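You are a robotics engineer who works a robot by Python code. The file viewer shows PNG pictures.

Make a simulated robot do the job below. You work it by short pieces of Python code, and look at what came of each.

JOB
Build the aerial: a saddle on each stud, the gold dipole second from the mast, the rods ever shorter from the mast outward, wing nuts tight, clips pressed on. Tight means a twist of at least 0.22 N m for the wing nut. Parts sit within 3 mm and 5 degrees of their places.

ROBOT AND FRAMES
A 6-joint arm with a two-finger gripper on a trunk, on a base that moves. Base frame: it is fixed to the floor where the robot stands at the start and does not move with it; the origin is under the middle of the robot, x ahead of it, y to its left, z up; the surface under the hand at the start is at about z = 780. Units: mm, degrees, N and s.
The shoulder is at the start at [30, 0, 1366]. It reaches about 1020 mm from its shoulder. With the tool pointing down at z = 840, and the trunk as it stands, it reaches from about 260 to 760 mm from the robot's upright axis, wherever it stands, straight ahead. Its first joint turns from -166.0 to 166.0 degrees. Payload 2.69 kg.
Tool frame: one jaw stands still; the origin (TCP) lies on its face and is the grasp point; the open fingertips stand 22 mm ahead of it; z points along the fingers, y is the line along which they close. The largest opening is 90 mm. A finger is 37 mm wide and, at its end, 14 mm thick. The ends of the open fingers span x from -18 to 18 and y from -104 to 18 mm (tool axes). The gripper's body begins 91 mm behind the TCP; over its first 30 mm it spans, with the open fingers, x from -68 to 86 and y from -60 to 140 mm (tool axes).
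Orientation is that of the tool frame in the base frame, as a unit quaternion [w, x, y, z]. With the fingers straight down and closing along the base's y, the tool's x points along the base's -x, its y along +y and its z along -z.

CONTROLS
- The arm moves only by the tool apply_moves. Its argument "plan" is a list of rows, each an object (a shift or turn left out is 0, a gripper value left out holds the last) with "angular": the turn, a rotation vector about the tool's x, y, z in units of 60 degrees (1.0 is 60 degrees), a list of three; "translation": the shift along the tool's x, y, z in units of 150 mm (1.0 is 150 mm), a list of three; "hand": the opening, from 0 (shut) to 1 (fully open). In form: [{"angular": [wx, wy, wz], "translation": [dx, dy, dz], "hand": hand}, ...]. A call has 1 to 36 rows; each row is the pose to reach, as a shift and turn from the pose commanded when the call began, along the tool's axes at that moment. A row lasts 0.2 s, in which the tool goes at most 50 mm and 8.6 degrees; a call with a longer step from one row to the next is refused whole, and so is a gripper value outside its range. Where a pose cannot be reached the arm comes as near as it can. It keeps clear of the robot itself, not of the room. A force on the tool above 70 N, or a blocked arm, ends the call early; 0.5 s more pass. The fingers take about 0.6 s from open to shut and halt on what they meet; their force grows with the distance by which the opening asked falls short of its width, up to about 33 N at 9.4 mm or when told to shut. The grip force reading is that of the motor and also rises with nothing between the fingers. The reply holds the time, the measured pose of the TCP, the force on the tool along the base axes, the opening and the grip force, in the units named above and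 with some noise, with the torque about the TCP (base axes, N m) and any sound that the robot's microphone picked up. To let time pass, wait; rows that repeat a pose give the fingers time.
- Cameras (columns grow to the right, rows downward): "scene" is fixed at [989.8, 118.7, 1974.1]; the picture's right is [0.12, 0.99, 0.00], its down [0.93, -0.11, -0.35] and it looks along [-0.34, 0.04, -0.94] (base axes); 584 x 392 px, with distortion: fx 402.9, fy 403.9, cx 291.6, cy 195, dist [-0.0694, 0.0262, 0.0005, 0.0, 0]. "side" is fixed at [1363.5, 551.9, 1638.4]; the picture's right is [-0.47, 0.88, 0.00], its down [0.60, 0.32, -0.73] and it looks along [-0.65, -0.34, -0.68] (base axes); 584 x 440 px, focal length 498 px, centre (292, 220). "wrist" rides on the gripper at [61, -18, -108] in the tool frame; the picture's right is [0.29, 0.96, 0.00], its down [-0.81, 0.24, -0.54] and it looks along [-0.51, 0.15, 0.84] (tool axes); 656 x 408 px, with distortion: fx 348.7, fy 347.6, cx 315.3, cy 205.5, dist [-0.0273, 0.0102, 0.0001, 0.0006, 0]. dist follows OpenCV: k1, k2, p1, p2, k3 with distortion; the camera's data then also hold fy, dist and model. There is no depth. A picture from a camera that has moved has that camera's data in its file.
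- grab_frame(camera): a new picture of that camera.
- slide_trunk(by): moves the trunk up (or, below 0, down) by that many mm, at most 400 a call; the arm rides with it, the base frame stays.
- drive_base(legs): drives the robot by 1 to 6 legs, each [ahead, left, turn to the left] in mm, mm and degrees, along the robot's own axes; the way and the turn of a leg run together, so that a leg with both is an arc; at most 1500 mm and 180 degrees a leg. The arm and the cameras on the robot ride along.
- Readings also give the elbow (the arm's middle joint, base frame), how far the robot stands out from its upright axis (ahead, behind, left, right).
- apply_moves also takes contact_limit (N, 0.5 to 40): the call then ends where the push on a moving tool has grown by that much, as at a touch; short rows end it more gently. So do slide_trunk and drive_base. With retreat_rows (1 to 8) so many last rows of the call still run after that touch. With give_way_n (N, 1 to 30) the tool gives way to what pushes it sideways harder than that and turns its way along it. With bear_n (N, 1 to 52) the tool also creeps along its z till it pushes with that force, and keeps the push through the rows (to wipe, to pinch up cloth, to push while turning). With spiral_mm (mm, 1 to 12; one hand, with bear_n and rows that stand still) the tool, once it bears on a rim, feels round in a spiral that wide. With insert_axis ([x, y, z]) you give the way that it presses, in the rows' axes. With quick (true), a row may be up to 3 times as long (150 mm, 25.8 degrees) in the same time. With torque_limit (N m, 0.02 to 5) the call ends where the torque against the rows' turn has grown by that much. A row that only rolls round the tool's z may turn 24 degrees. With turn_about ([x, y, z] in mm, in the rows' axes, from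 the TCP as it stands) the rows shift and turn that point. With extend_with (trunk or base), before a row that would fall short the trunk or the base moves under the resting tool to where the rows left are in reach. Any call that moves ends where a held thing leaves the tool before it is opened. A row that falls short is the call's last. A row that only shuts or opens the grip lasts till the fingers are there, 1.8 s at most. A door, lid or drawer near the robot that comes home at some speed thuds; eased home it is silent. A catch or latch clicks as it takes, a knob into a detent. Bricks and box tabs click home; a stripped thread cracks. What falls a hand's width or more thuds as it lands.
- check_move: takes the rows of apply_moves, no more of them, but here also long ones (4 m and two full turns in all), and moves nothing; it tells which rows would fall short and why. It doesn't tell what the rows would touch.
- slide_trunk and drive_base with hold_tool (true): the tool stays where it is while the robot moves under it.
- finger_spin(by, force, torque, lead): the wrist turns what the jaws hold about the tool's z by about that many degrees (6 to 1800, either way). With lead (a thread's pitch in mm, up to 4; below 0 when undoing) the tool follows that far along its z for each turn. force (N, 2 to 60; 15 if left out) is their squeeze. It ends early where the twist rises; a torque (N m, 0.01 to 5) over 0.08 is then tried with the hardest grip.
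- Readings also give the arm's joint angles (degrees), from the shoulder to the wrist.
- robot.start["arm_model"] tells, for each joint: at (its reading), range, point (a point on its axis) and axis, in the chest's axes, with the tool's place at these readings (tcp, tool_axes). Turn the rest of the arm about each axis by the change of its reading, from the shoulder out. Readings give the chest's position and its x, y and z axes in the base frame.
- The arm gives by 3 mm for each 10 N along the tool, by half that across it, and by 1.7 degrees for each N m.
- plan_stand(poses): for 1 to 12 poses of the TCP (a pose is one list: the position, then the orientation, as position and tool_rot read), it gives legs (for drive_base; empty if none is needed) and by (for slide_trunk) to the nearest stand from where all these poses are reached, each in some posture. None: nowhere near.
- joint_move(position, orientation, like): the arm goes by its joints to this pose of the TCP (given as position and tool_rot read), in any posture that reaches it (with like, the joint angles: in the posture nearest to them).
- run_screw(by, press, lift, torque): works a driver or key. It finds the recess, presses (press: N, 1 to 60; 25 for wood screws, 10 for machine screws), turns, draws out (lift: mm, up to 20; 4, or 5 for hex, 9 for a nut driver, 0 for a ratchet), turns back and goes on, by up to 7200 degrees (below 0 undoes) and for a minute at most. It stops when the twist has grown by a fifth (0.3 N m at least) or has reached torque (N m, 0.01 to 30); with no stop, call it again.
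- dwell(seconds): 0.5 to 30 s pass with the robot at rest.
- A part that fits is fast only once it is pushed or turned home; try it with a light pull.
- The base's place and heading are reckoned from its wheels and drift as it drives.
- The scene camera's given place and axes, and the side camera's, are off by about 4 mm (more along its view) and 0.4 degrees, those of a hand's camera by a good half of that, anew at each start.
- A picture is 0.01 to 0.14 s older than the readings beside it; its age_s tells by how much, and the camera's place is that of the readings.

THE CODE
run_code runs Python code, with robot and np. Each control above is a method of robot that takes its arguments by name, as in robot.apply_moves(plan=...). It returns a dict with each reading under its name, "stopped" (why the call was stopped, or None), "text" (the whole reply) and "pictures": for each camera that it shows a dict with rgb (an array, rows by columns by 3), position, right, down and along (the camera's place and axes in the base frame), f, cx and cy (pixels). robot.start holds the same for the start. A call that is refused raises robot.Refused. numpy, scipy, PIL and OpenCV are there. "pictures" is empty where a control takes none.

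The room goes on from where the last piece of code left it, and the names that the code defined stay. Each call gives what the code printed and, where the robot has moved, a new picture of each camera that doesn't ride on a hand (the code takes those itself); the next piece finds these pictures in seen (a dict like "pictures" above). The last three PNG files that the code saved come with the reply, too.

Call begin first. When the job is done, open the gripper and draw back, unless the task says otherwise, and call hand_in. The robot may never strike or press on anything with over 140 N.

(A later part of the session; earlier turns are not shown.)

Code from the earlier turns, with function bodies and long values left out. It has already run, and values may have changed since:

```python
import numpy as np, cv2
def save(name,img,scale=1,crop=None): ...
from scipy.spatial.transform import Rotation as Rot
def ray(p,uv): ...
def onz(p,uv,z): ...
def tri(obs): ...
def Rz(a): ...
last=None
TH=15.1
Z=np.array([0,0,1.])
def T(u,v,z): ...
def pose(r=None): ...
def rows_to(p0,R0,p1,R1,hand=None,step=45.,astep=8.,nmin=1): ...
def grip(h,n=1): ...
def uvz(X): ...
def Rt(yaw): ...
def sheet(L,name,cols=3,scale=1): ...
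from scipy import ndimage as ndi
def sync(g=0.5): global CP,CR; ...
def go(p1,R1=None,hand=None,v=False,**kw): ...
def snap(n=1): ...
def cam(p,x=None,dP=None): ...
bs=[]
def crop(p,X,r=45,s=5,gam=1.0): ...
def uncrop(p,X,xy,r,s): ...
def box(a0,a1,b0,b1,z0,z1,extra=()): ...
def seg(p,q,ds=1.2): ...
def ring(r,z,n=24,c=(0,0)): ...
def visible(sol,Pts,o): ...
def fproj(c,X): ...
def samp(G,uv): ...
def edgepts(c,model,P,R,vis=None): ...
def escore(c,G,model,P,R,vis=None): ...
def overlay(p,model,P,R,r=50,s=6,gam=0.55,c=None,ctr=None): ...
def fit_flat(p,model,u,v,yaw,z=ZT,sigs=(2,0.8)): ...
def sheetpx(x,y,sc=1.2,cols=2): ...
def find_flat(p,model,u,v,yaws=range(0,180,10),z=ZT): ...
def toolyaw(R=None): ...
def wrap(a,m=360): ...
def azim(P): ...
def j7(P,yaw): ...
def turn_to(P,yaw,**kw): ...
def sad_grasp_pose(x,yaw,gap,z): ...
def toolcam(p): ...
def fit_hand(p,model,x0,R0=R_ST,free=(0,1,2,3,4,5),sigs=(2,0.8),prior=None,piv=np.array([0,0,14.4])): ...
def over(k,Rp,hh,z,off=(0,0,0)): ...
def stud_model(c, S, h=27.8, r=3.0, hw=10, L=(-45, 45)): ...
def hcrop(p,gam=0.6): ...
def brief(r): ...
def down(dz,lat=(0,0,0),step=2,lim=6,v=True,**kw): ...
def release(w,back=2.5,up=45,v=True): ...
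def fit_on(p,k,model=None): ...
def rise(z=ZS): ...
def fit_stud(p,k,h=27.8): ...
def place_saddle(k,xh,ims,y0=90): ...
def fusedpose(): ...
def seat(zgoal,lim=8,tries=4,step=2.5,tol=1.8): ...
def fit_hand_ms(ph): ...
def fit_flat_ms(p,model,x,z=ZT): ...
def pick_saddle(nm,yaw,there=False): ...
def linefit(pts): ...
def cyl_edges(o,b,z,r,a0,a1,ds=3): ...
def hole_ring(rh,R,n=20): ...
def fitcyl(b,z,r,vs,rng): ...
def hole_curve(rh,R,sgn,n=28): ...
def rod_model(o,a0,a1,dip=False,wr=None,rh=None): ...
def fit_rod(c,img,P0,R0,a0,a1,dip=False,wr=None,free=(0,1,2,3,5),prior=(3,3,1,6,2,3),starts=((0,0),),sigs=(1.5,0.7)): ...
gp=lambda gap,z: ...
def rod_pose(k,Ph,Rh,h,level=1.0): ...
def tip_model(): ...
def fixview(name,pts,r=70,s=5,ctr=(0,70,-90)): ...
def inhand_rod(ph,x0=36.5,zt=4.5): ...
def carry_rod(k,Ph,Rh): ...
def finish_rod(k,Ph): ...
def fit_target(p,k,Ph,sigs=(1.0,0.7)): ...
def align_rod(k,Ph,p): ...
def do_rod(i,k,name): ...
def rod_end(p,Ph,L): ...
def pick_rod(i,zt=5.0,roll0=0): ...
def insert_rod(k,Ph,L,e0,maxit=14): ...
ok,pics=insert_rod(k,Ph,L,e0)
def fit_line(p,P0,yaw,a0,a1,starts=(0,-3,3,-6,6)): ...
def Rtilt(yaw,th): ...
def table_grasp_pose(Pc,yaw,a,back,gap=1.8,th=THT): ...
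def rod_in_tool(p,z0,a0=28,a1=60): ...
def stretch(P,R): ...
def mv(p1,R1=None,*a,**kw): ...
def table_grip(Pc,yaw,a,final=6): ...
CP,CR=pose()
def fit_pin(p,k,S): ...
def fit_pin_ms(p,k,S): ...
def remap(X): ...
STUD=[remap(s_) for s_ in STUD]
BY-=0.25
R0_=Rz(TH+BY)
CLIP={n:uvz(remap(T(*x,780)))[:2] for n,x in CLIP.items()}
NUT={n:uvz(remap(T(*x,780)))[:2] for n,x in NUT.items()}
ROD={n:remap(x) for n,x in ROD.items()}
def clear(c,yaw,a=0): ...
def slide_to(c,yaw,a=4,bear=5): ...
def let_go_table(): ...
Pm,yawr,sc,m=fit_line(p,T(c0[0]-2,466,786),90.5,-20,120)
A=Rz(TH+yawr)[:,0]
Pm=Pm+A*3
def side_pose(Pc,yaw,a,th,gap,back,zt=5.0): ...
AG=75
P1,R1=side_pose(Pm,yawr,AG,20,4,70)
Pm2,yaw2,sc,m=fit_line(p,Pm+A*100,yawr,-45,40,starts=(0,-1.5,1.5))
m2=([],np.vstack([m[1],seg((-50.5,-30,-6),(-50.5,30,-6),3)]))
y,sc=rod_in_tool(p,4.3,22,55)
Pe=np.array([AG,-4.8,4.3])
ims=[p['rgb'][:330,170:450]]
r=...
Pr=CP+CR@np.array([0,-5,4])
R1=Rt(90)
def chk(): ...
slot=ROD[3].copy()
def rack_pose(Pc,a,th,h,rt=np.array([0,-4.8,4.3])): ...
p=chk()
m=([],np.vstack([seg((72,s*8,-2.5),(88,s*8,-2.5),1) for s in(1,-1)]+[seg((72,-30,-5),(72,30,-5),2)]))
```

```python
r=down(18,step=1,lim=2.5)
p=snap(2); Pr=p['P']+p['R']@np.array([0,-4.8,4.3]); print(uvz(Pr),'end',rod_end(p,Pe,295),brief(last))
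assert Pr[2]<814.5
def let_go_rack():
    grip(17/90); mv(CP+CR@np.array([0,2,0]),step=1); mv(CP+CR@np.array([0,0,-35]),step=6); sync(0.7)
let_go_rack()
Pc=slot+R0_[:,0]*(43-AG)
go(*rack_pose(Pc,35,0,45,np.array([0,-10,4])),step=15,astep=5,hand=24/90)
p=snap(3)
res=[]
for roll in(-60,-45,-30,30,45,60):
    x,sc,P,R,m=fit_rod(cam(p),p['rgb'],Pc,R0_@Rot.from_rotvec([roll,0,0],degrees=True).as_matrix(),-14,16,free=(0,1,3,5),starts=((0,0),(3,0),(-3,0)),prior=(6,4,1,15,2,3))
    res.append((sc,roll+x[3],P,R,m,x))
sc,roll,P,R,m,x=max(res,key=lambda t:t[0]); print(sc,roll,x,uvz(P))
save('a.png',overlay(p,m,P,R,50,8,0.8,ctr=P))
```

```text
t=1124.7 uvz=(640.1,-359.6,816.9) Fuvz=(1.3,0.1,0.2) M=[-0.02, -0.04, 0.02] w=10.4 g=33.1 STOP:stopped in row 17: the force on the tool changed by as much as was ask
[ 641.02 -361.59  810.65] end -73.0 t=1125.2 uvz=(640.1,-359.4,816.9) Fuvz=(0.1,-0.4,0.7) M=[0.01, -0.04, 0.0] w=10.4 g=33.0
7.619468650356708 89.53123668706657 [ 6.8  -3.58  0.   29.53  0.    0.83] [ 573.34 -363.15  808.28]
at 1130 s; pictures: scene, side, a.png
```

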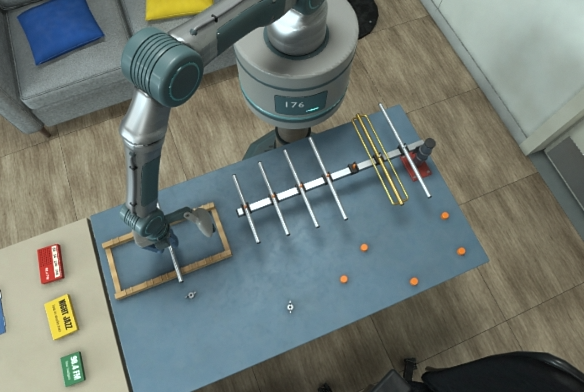

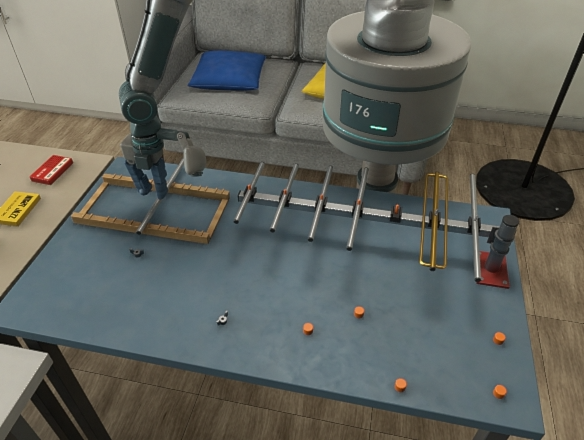

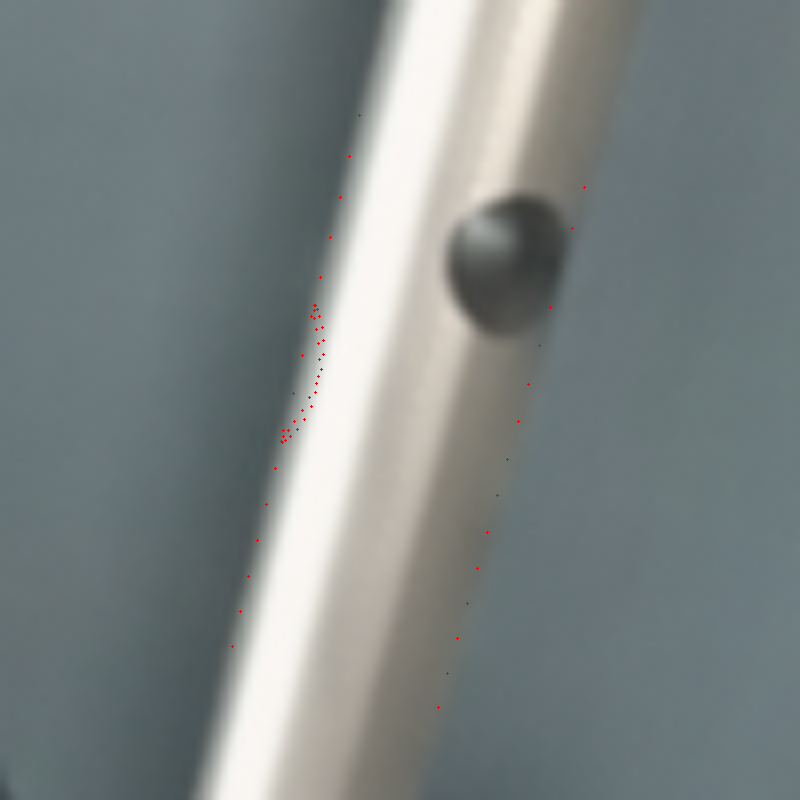

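```python
def fit_roll(p,Pc,rolls):
    res=[]
    for roll in rolls:
        x,sc,P,R,m=fit_rod(cam(p),p['rgb'],Pc,R0_@Rot.from_rotvec([roll,0,0],degrees=True).as_matrix(),-14,16,free=(0,1,5),starts=((0,0),(2,0),(-2,0)),prior=(4,4,1,15,2,3))
        res.append((sc,roll,P,R,m,x))
    return max(res,key=lambda t:t[0])
sc,roll,P,R,m,x=fit_roll(p,Pc,range(-54,-25,4)); print(sc,roll,x,uvz(P))
ims=[overlay(p,m,P,R,50,5,0.8,ctr=P)]
Pc=P.copy()
th1=18; th2=th1+roll
def rack_grip(Pc,a,th,zt=4.5):
    P1,R1=side_pose(Pc,BY,a,th,3.5,40,zt); go(P1,R1,step=15,astep=5,hand=23/90)
    r=mv(side_pose(Pc,BY,a,th,3.5,0,zt)[0],R1,step=4,contact_limit=4); assert not r['stopped']
    p=snap(3); y,sc=rod_in_tool(p,zt,22,55); print(y,sc,p['R'].T@(Pc+R0_[:,0]*a-p['P'])); assert -12.5<y[0]<-6.5
    mv(CP+CR@np.array([0,y[0]+5.8,0]),step=1.5)
    for w in (16,12.5,0): r=grip(w/90)
    print(brief(r)); assert 9.6<r['width']<11.6
rack_grip(Pc,35,th1)
mv(CP+Z*16,step=4)
slot2=slot+T(0,-1.0,0)
go(*rack_pose(slot2,35,th2,14),step=8,astep=4)
r=down(18,step=1,lim=2.5)
p=snap(2); Pr=p['P']+p['R']@np.array([0,-4.8,4.3]); print(uvz(Pr),brief(last)); assert Pr[2]<814.5
let_go_rack()
go(*rack_pose(slot2,35,0,45,np.array([0,-10,4])),step=15,astep=5,hand=24/90)
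p=snap(3)
sc,roll,P,R,m,x=fit_roll(p,slot2,range(-15,16,3)); print(sc,roll,x,uvz(P))
ims.append(overlay(p,m,P,R,50,5,0.8,ctr=P)); sheet(ims,'a.png',2)
```

```text
7.313372331091316 -34 [-2.71 -2.01  0.    0.    0.    0.37] [ 563.83 -363.05  812.51]
[-10.18   0.45] 6.1826852779041985 [ -0.06 -10.66   7.37]
t=1137.5 uvz=(599.2,-355.0,815.8) Fuvz=(0.4,-0.0,0.9) M=[-0.01, 0.08, 0.0] w=10.8 g=33.3
t=1144.8 uvz=(634.4,-359.1,819.1) Fuvz=(-0.0,0.2,-0.4) M=[0.0, 0.04, -0.02] w=10.8 g=32.8 STOP:stopped in row 15: the force on the tool changed by as much as was ask
[ 633.75 -362.18  813.41] t=1145.3 uvz=(634.5,-359.0,819.2) Fuvz=(-0.0,-0.3,-0.8) M=[-0.03, -0.01, -0.02] w=10.8 g=32.8
7.756771355066513 0 [ 0.28 -0.34  0.    0.    0.    0.6 ] [ 598.81 -362.64  811.38]
at 1151 s; pictures: scene, side, a.png
```

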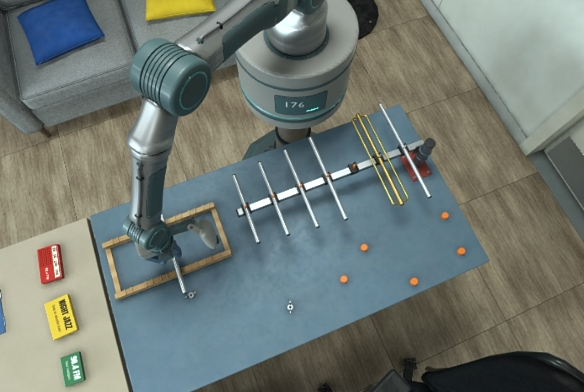

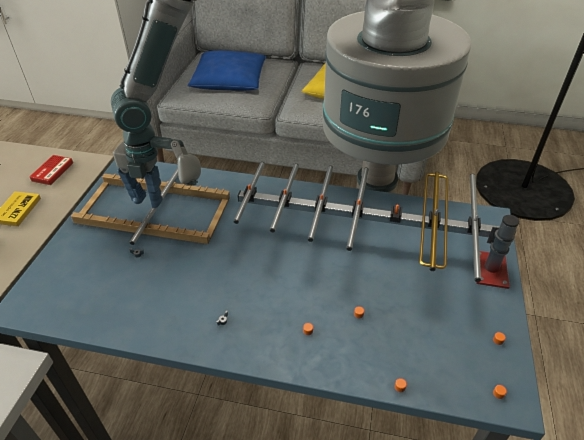

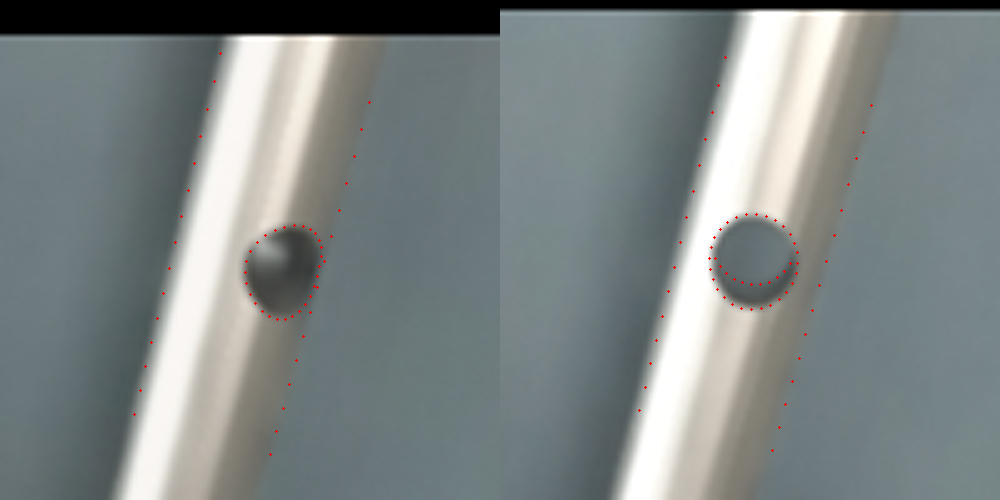

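```python
ax_old=np.array([246.6,46.0])
for q,uv in [(bs[13],(471,336)),(bs[13],(480,400)),(bs[12],(507,334)),(bs[12],(520,400)),(bs[11],(577,250))]:
    o,d=ray(cam(q),uv); t=-((o[:2]-ax_old)@d[:2])/(d[:2]@d[:2]); X=o+t*d; print(uv,'radius',np.linalg.norm(X[:2]-ax_old).round(1),'z',X[2].round())
print('rod end to axis',np.linalg.norm((STUD[4]-R0_[:,0]*147.5)[:2]-np.array(last['chest position'])[:2]))
ROD[5]=P.copy()
Ph,Rh,ims,ph=pick_rod(5)
k=4;L=295
e0=rod_end(ph,Ph,L);print('end',e0)
sheet(ims,'a.png',2)
```

```text
(471, 336) radius 128.3 z 816.0
(480, 400) radius 144.3 z 885.0
(507, 334) radius 155.8 z 851.0
(520, 400) radius 171.1 z 911.0
(577, 250) radius 137.0 z 807.0
rod end to axis 201.5369371364354
seen [0.15 0.97 0.   0.45 0.   0.01] 7.8 [ 598.95 -361.67  811.38]
low [ 0.37 -1.11  0.   -0.56  0.   -0.23] 7.61 in tool [33.77 -8.68  5.08] roll [-0.11  0.   -0.22] t=1159.4 uvz=(633.7,-354.1,816.3) Fuvz=(-0.3,-0.2,0.4) M=[-0.01, -0.05, -0.02] w=24.1 g=0.0
t=1161.8 uvz=(632.0,-356.4,815.4) Fuvz=(0.1,-0.0,0.4) M=[0.02, -0.05, 0.01] w=10.8 g=32.2
t=1164.2 uvz=(631.8,-355.2,841.1) Fuvz=(0.0,0.1,-0.3) M=[0.0, -0.05, -0.02] w=10.8 g=33.1
in hand [33.97 -4.57  5.  ] roll,yaw -0.7 0.5 7.46
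end -156.52842308606787
at 1164 s; pictures: scene, side, a.png
```

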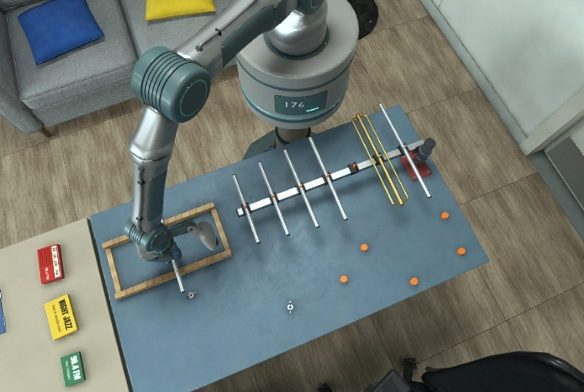

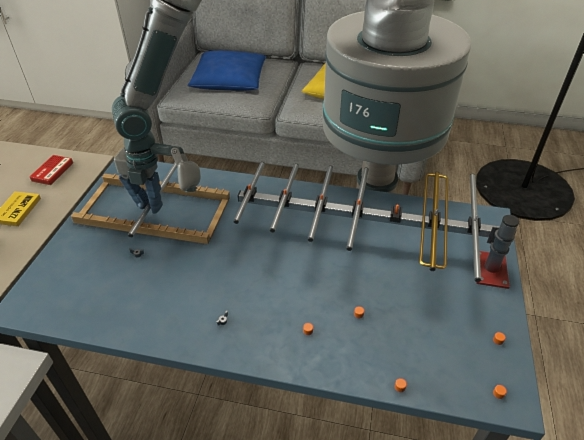

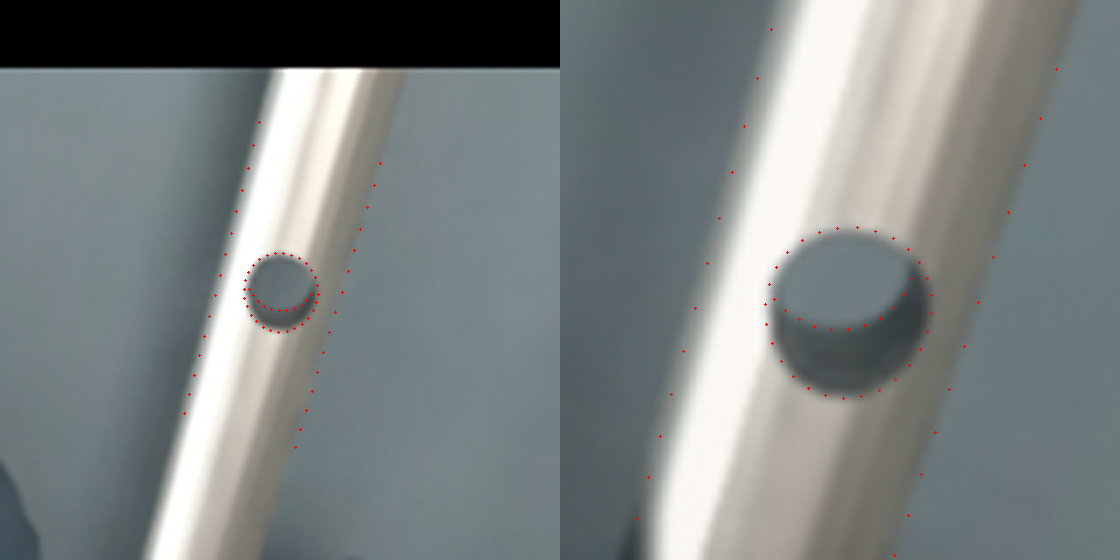

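```python
def rod_end(p,Ph,L):
    c=toolcam(p); xs=np.arange(Ph[0]-L/2+25,Ph[0]-L/2-20,-0.25)
    g=p['rgb'].astype(np.float32)
    pr=np.mean([samp(g,fproj(c,np.c_[xs,0*xs+Ph[1]+dy,0*xs+Ph[2]-5]))[:,0] for dy in(-2,0,2)],0)
    d=ndi.gaussian_filter1d(pr,3,order=1); return xs[np.argmin(d)]
print(rod_end(ph,Ph,L))
im,p=carry_rod(k,Ph,Rh)
im=align_rod(k,Ph,p); p=snap(2); e0=rod_end(p,Ph,L); print('end',e0,last['joint angles'])
assert abs(e0+113.5)<4
ok,pics=insert_rod(k,Ph,L,e0,maxit=18); print(ok)
sheet([cv2.resize(q['rgb'][20:130,280:390],None,fx=3,fy=3,interpolation=cv2.INTER_CUBIC) for q in pics],'a.png',5); save('b.png',pics[-1]['rgb'],2)
```

```text
-116.02842308606787
in hand [33.98 -4.72  4.5 ] roll,yaw -2.3 0.7 8.69
off [-0.33  0.1  -0.7 ] [-0.11  0.03 -0.2 ]
target off [-0.66  0.58] 7.14 to go [-0.32  0.29  0.  ]
end -122.27842308606787 [-25.4, 51.7, 0.0, 133.1, -7.8, -5.2, 17.9]
Traceback (most recent call last):
  File "code88", line 10, in <module>
    assert abs(e0+113.5)<4
           ^^^^^^^^^^^^^^^
AssertionError
at 1176 s; pictures: scene, side
```

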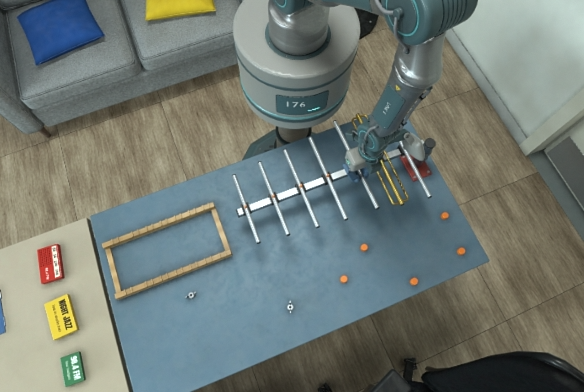

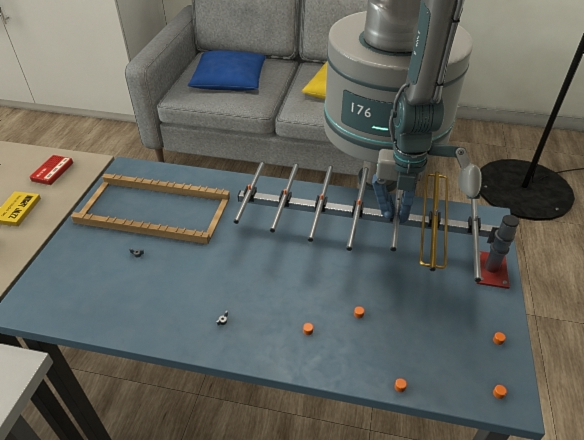

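```python
sheet([q['rgb'][300:408,200:320] for q in(ph,p)],'a.png',2,6); save('b.png',p['rgb'],2)
```

```text
at 1176 s; pictures: a.png, b.png
```

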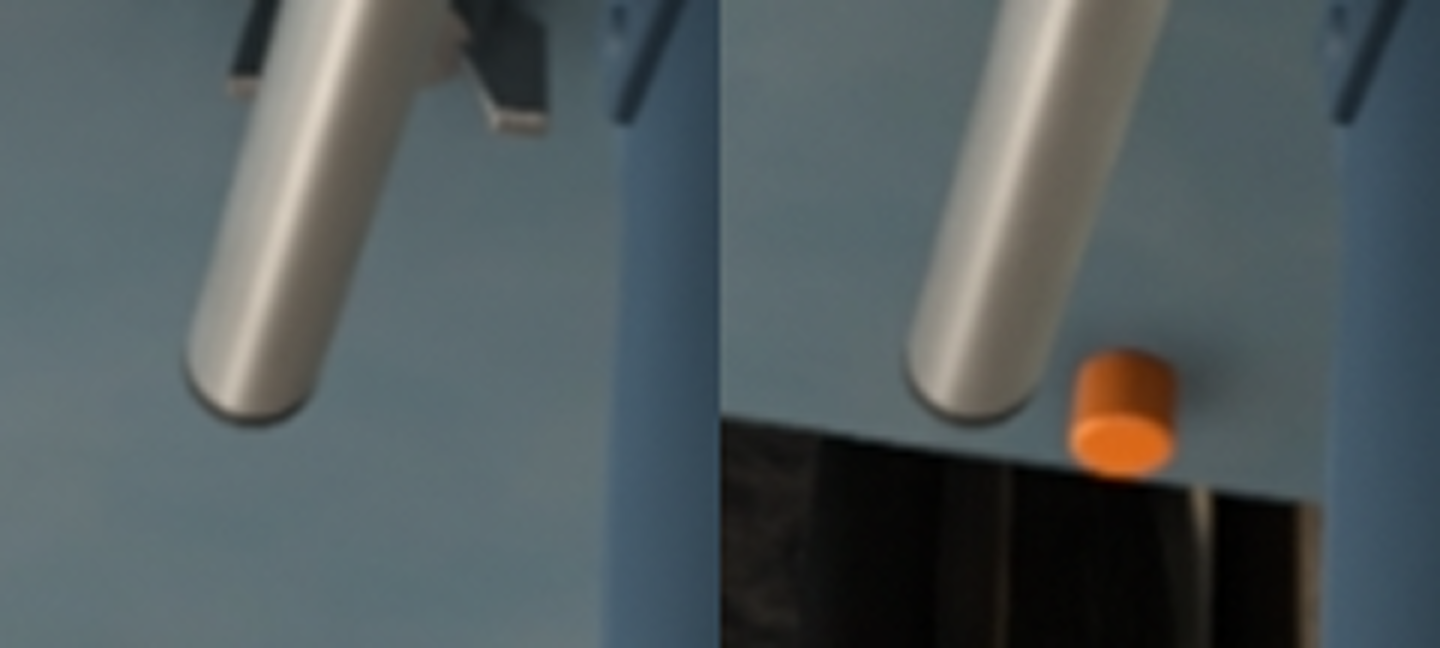

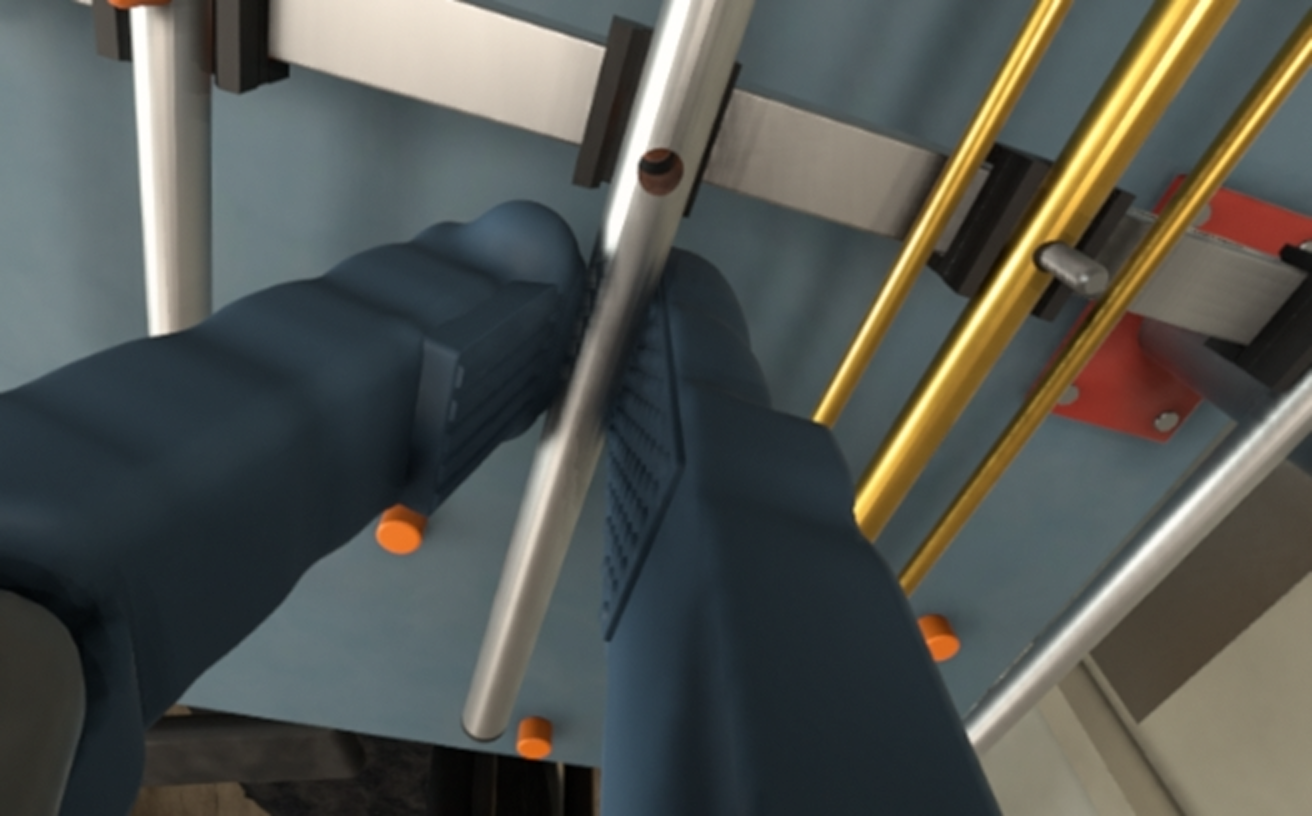

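```python
import inspect
print(k,L,Ph,CP,toolyaw(CR))
```

```text
4 295 [33.97 -4.57  5.  ] [549.3  383.96 924.84] -0.10598743927872079
at 1176 s; pictures: none, as the robot has not moved
```

```python
def rod_prof(p,Ph,L):
    c=toolcam(p); xs=np.arange(Ph[0]-L/2+25,Ph[0]-L/2-20,-0.25)
    g=p['rgb'].astype(np.float32)
    pr=np.mean([samp(g,fproj(c,np.c_[xs,0*xs+Ph[1]+dy,0*xs+Ph[2]-5])) for dy in(-2,0,2)],0)
    return xs,pr
p=snap(2)
xs,pr=rod_prof(p,Ph,L)
for x,v in list(zip(xs,pr))[::6]: print(round(x,1),v.round())
save('a.png',p['rgb'])
```

```text
-88.5 [131. 123. 112.]
-90.0 [130. 122. 111.]
-91.5 [130. 122. 111.]
-93.0 [130. 122. 111.]
-94.5 [128. 120. 109.]
-96.0 [127. 120. 108.]
-97.5 [126. 119. 107.]
-99.0 [126. 119. 107.]
-100.5 [125. 118. 107.]
-102.0 [126. 119. 107.]
-103.5 [126. 119. 108.]
-105.0 [125. 118. 107.]
-106.5 [126. 119. 107.]
-108.0 [125. 118. 107.]
-109.5 [125. 119. 107.]
-111.0 [125. 118. 107.]
-112.5 [124. 117. 105.]
-114.0 [123. 117. 105.]
-115.5 [110. 104.  96.]
-117.0 [66. 66. 63.]
-118.5 [81. 89. 90.]
-120.0 [ 93. 106. 108.]
-121.5 [79. 91. 92.]
-123.0 [25. 30. 31.]
-124.5 [8. 8. 7.]
-126.0 [9. 9. 7.]
-127.5 [9. 9. 7.]
-129.0 [9. 8. 7.]
-130.5 [8. 7. 6.]
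-132.0 [8. 7. 6.]
at 1177 s; pictures: scene, side, a.png
```

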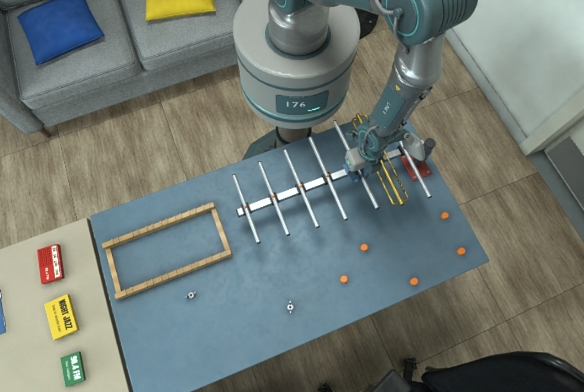

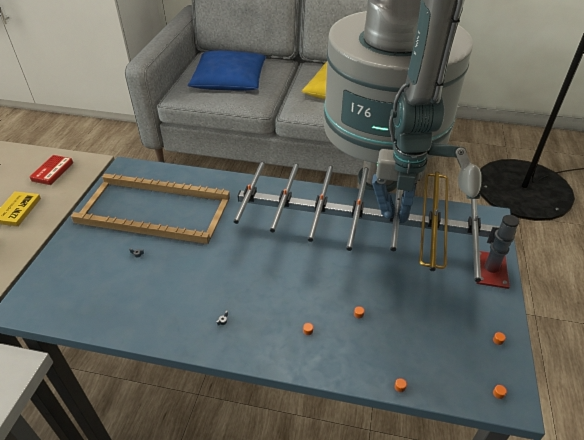

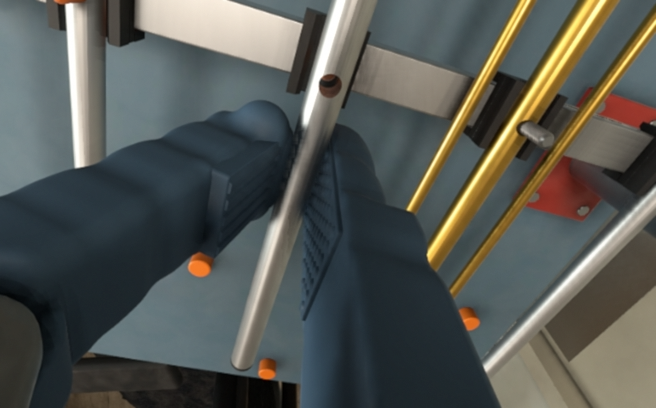

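```python
def rod_end(p,Ph,L):
    xs,pr=rod_prof(p,Ph,L); r=pr[:,0]
    base=np.median(r[:40]); i=np.argmax(r<0.75*base)
    return xs[i]
e0=rod_end(p,Ph,L); print(e0)
ok,pics=insert_rod(k,Ph,L,e0,maxit=18); print(ok)
save('a.png',pics[-1]['rgb'])
```

```text
-116.02842308606787
h=23.6 stop=False end=0.0 F=[ 0.12  0.02 -0.45] to go=[-0.1  -0.22] w=10.8
h=19.8 stop=False end=0.0 F=[-0.45  0.16 -0.66] to go=[-0.72 -0.29] w=10.8
h=16.7 stop=False end=0.0 F=[ 0.3  -0.22 -0.2 ] to go=[-0.48 -0.53] w=10.8
h=10.3 stop=False end=0.0 F=[-0.06 -0.23  0.03] to go=[-0.06  0.19] w=10.8
h=10.0 stop=True end=-0.2 F=[ 0.42  0.08 -0.42] to go=[0.42 0.28] w=10.8
h=1.8 stop=False end=-0.2 F=[ 0.65 -0.14 -0.44] to go=[ 0.31 -0.23] w=10.8
h=-1.5 stop=False end=0.0 F=[0.23 0.48 0.9 ] to go=[-0.22 -0.07] w=10.8
True
at 1189 s; pictures: scene, side, a.png
```

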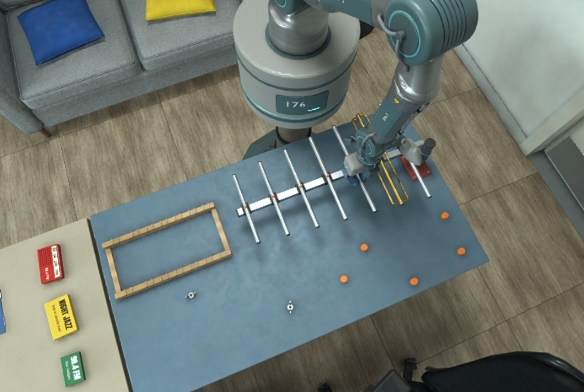

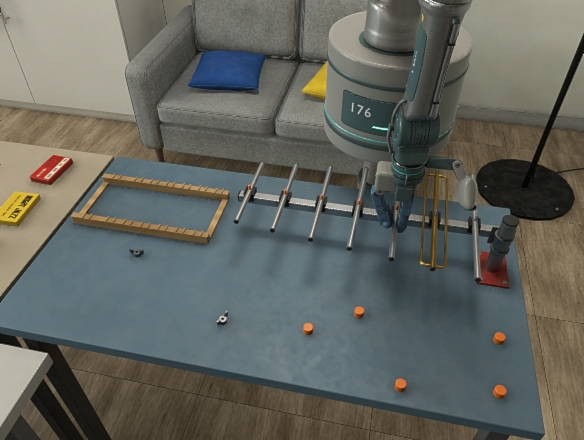

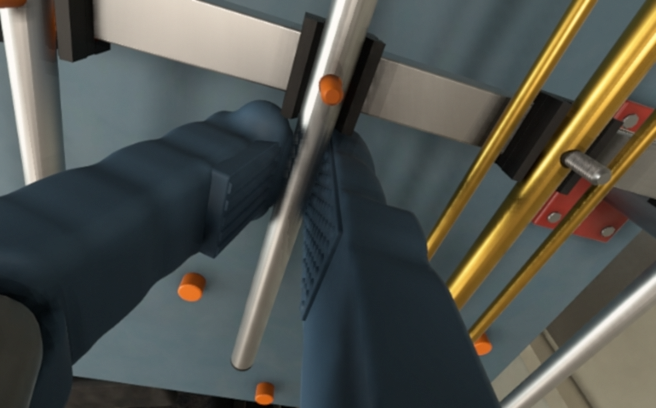

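```python
r=release(22,back=3,up=45)
rod4_on=True
p=snap(2); save('a.png',p['rgb'])
rise(975)
p=snap(2); save('b.png',p['rgb'])
print(brief(last))
```

```text
t=1192.8 uvz=(628.8,230.3,942.1) Fuvz=(-0.1,0.2,-0.1) M=[-0.01, -0.02, 0.01] w=21.7 g=0.0
t=1195.2 uvz=(630.4,232.5,966.3) Fuvz=(0.1,0.2,0.0) M=[-0.05, -0.01, 0.0] w=21.7 g=0.0
at 1195 s; pictures: scene, side, a.png, b.png
```

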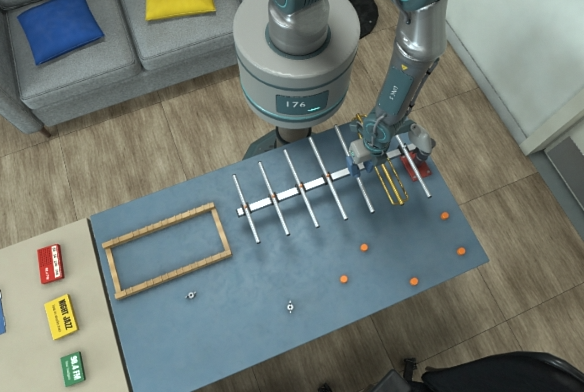

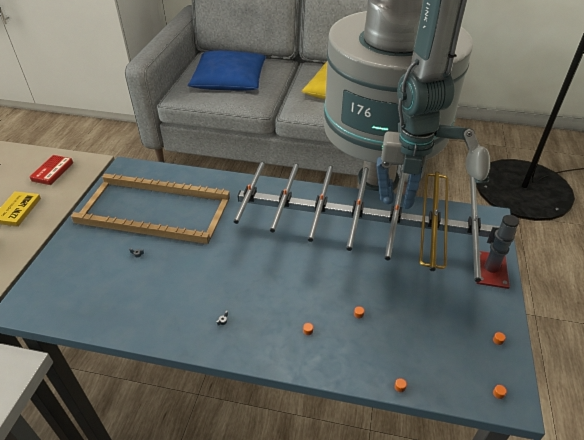

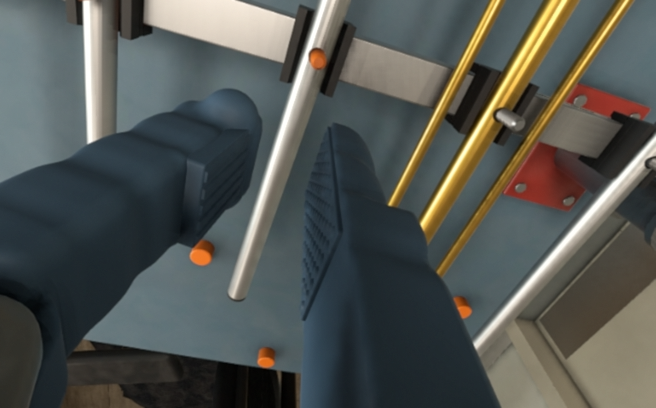

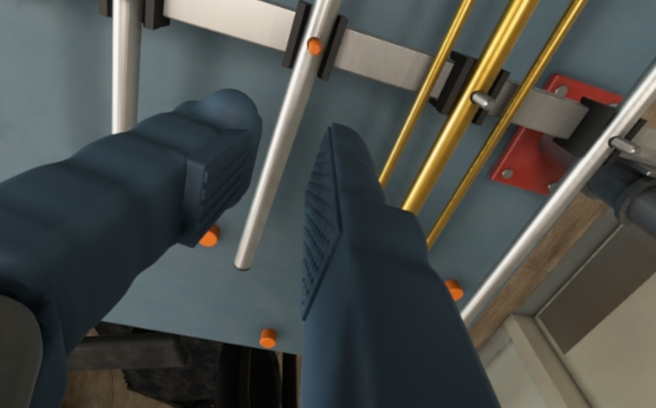

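```python
print(uvz(CP), last['joint angles'], last['text'][:900])
print(robot.start['arm_model'])
```

```text
[628.96 230.47 975.  ] [-26.4, 44.8, 0.0, 135.4, -20.3, -0.7, 31.4] clock: 1195.2
position: [548.1, 388.7, 966.3]
tool_rot: [0.001, -0.129, 0.992, 0.003]
force: [0.9, -0.4, 0.6]
mean force: [0.0, 0.24, 0.01]
moment: [-0.05, -0.01, 0.0]
width: 21.7
grasp_force: 0.0
joint angles: [-26.4, 44.8, 0.0, 135.4, -20.3, -0.7, 31.4]
elbow: [508.9, 370.1, 1581.9]
trunk travel left (down, up): [-389.0, 151.0]
robot x, y, heading: [196.5, 232.9, -0.3]
stands out: [419.0, 270.0, 318.0, 270.0]
chest position: [200.4, 232.9, 1320.6]
chest axes: [[1.0, -0.0079, -0.0026], [0.0079, 1.0, -0.0012], [0.0026, 0.0011, 1.0]]
{'at': [24.49, 32.03, 0.0, 120.49, 0.07, 27.39, -24.55], 'range': [[-164.0, 164.0], [-84.0, 118.0], [0.0, 0.0], [2.0, 147.0], [-164.0, 164.0], [-115.0, 115.0], [-172.0, 172.0]], 'point': [[26.8, 1.3, -172.4], [26.3, 1.5, 0.7], [84.7, -25.2, 104.1], [251.7, -101.2, 324.4], [334.1, -138.8, 236.6], [441.6, -187.7, 11.1], [441.9, -187.8, -58.9]], 'axis': [[0.0027, -0.0011, -1.0], [0.4146, 0.91, 0.0001], [0.0, 0.0, 0.0], [0.4146, 0.91, 0.0001], [0.4223, -0.1922, -0.8858], [0.4155, 0.9096, 0.0007], [0.0043, -0.0012, -1.0]], 'slides': [False, False, False, False, False, False, False], 'tcp': [442.7, -188.0, -226.9], 'tool_axes': [[-1.0, -0.0001, -0.0043], [0.0, 1.0, -0.0012], [0.0043, -0.0012, -1.0]]}
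at 1195 s; pictures: none, as the robot has not moved
```

```python
CP,CR=pose(); sync(1.0)
print(NUT, {k:uvz(v) for k,v in NUT.items()} if isinstance(NUT,dict) else None)
print(CLIP)
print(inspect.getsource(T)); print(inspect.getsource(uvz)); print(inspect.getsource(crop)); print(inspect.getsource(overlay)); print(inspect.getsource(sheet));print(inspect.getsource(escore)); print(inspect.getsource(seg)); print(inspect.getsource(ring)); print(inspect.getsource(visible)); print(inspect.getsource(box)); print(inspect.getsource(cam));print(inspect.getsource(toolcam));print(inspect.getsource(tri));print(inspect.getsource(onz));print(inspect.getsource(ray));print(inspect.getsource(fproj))
```

```text
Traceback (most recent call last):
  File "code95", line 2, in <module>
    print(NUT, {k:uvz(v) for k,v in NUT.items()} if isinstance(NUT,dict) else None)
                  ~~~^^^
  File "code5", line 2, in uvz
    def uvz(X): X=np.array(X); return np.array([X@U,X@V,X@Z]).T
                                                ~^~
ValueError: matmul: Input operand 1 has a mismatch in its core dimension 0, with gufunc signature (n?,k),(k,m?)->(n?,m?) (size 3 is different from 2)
at 1195 s; pictures: none, as the robot has not moved
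```

```python
N=T(*NUT['n'],790)
def viewpose(X,yaw,off): R=Rt(yaw); return X-R@np.array(off,float),R
P,R=viewpose(N,0,(25,-35,60))
print(stretch(P,R), stretch(P*[1,1,0]+Z*970,R))
mv(T(720,150,975),Rt(0),hand=1.0); sync(1.0)
go(P*[1,1,0]+Z*950,R); go(P,R,v=True)
p=snap(3); NP=[p]; save('a.png',p['rgb']); save('b.png',crop(p,N,70,5,0.7))
```

```text
715.8266945344909 686.2826360969476
t=1201.6 uvz=(917.4,-61.9,851.0) Fuvz=(0.2,-0.6,0.5) M=[0.01, 0.0, -0.02] w=89.7 g=0.1
at 1202 s; pictures: scene, side, a.png, b.png
```

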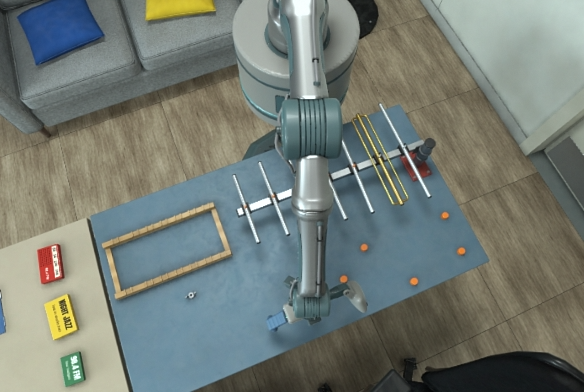

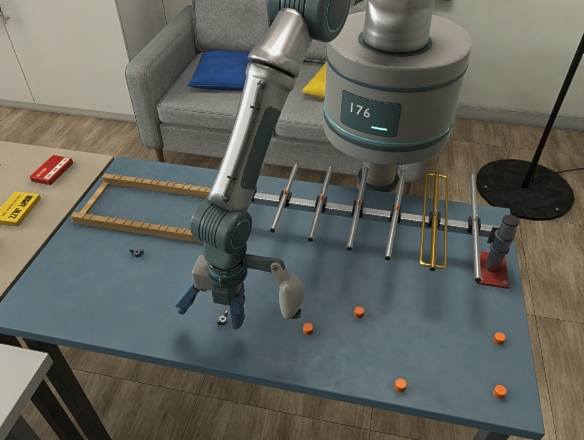

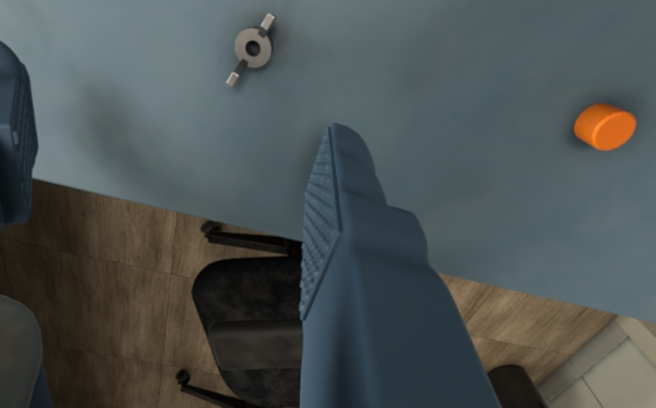

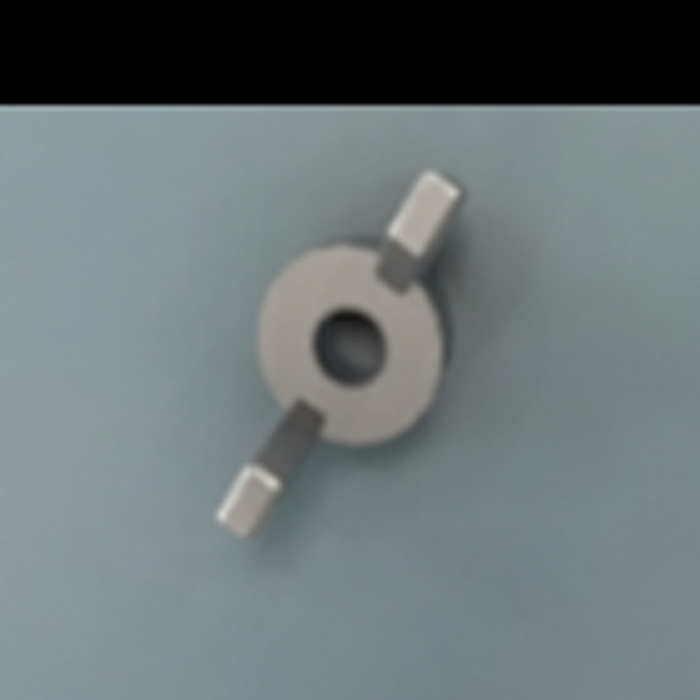

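```python
for yaw,off in ((0,(-45,-45,45)),(-60,(-45,-45,45)),(-90,(10,-40,45)),(-90,(-70,-50,45))):
    P,R=viewpose(N,yaw,off)
    if abs(toolyaw()-yaw)>5: go(CP*[1,1,0]+Z*860); go(P*[1,1,0]+Z*860,R)
    go(P,R); NP.append(snap(3))
sheet([crop(p,N,45,6,0.7) for p in NP[1:]],'a.png',2)
sheet(NP[1:],'b.png',2)
```

```text
at 1216 s; pictures: scene, side, a.png, b.png
```

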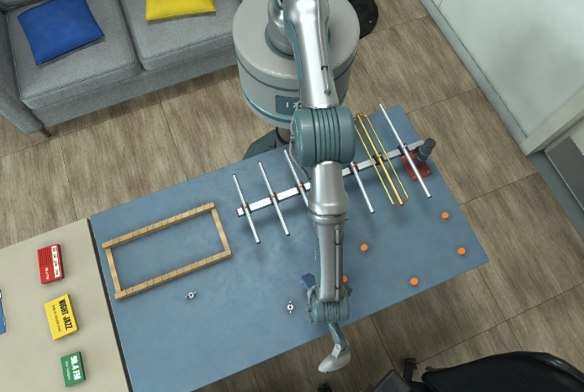

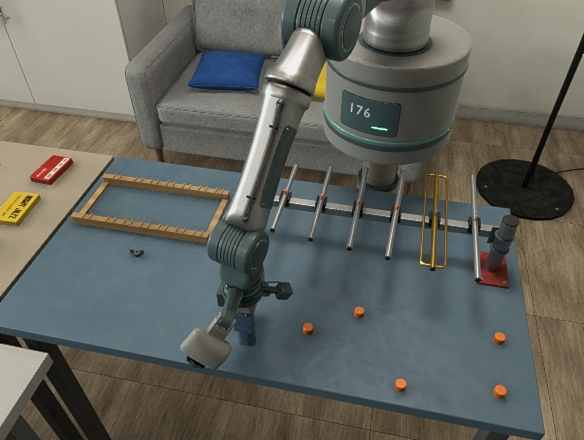

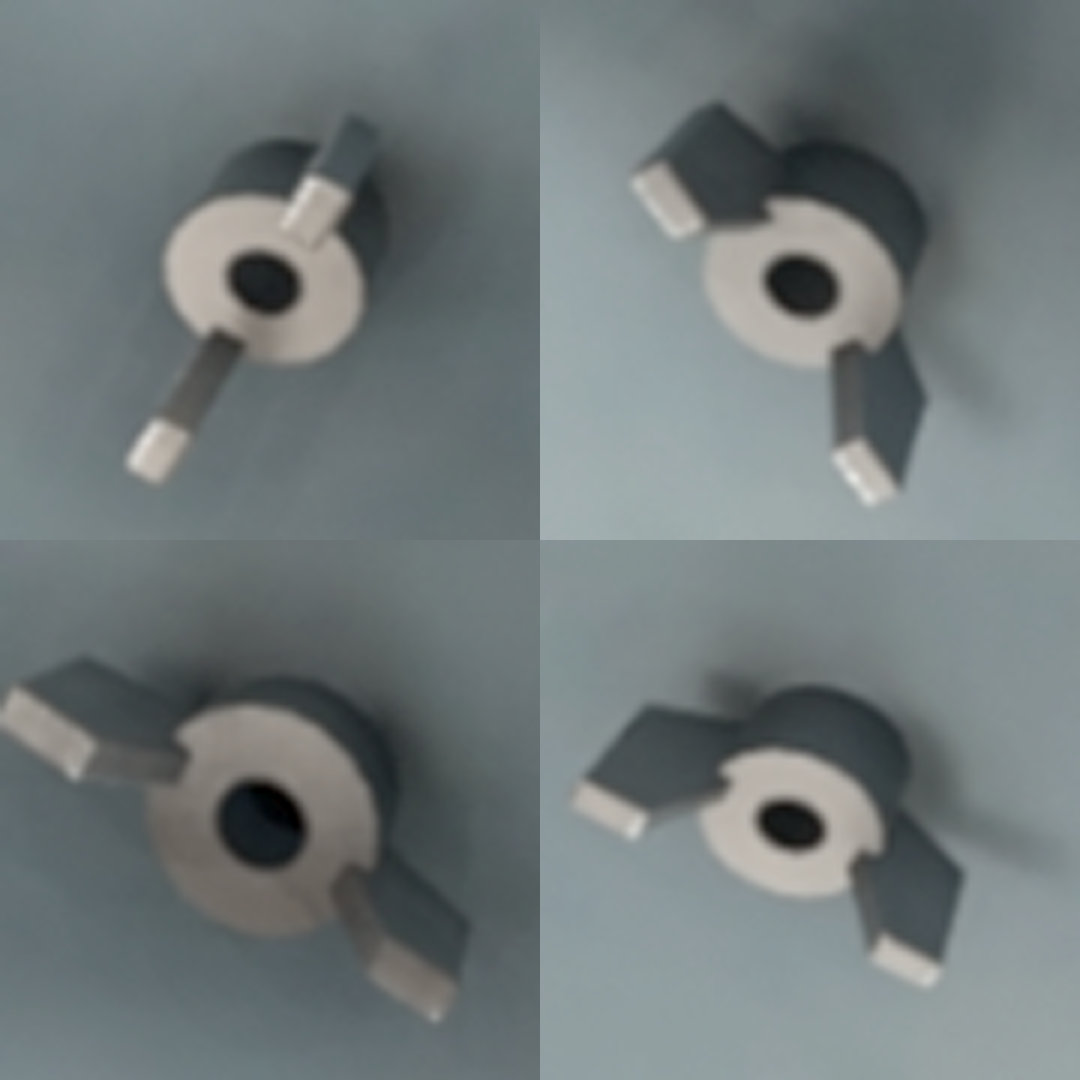

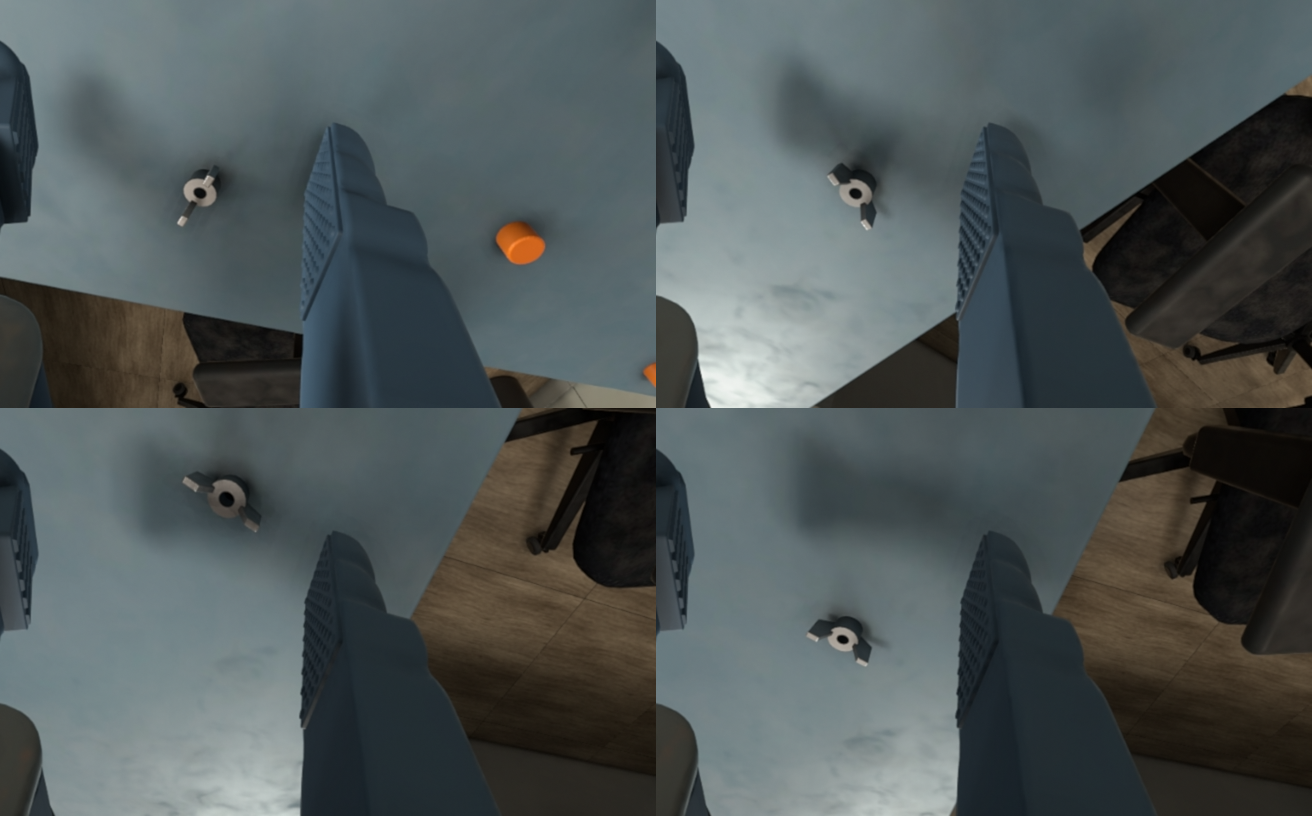

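```python
def uc(i,xy):
    off=np.array([(i-1)%2*540,(i-1)//2*540]); return uncrop(NP[i],N,np.array(xy)-off,45,6)
hole=[(cam(NP[1]),uc(1,(263,282))),(cam(NP[2]),uc(2,(801,286))),(cam(NP[3]),uc(3,(262,824))),(cam(NP[4]),uc(4,(790,825))),(cam(NP[0]),uncrop(NP[0],N,(350,346),70,5))]
X,res=tri(hole); print('hole',uvz(X),res)
tA=[(cam(NP[1]),uc(1,(316,212))),(cam(NP[2]),uc(2,(668,200))),(cam(NP[3]),uc(3,(50,733))),(cam(NP[4]),uc(4,(609,807))),(cam(NP[0]),uncrop(NP[0],N,(424,213),70,5))]
tB=[(cam(NP[1]),uc(1,(158,452))),(cam(NP[2]),uc(2,(865,472))),(cam(NP[3]),uc(3,(413,980))),(cam(NP[4]),uc(4,(907,960))),(cam(NP[0]),uncrop(NP[0],N,(248,501),70,5))]
A,res=tri(tA);print('A',uvz(A),res); B,res=tri(tB); print('B',uvz(B),res)
d=uvz(B-A); print(np.linalg.norm(d),np.degrees(np.arctan2(d[1],d[0])))
# wing outline on the mid plane from view 4
a=(B-A)*[1,1,0]; a/=np.linalg.norm(a); nn=np.cross(Z,a); c4=cam(NP[4])
Xh=onz(c4,uc(4,(790,825)),X[2])
for nm,xy,off in (('A top outer',(578,779),1.5),('A top inner',(648,812),1.5),('A low outer',(648,706),1.5),('A root',(733,783),1.5),('B top inner',(882,935),1.5),('B top outer',(943,965),1.5),('B low outer',(963,875),1.5),('B root',(858,852),1.5),('B low root',(895,805),1.5),('A low root',(745,718),1.5)):
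    o,v=ray(c4,uc(4,xy)); t=((Xh+nn*off-o)@nn)/(v@nn); Q=o+t*v; print(nm,round((Q-Xh)@a,1),round(Q[2]-780,1))
for xy in((700,812),(884,845),(757,818),(824,832)): print(np.linalg.norm(onz(c4,uc(4,xy),X[2])-Xh))
```

```text
hole [891.08 -97.26 792.3 ] [0.17 0.35 0.64 0.77 0.3 ]
A [878.12 -92.6  800.65] [0.13 0.24 0.78 0.74 0.32]
B [ 904.24 -102.17  800.81] [0.12 0.15 0.63 0.69 0.19]
27.82236861286554 -20.112147151468747
A top outer -17.0 21.2
A top inner -10.9 20.8
A low outer -15.6 8.9
A root -6.1 12.6
B top inner 11.0 21.1
B top outer 16.9 20.9
B low outer 15.7 9.0
B root 6.2 13.0
B low root 7.4 4.8
A low root -8.0 4.0
7.90960578343405
8.351709825118467
2.910802730735287
3.008453949487848
at 1216 s; pictures: none, as the robot has not moved
```

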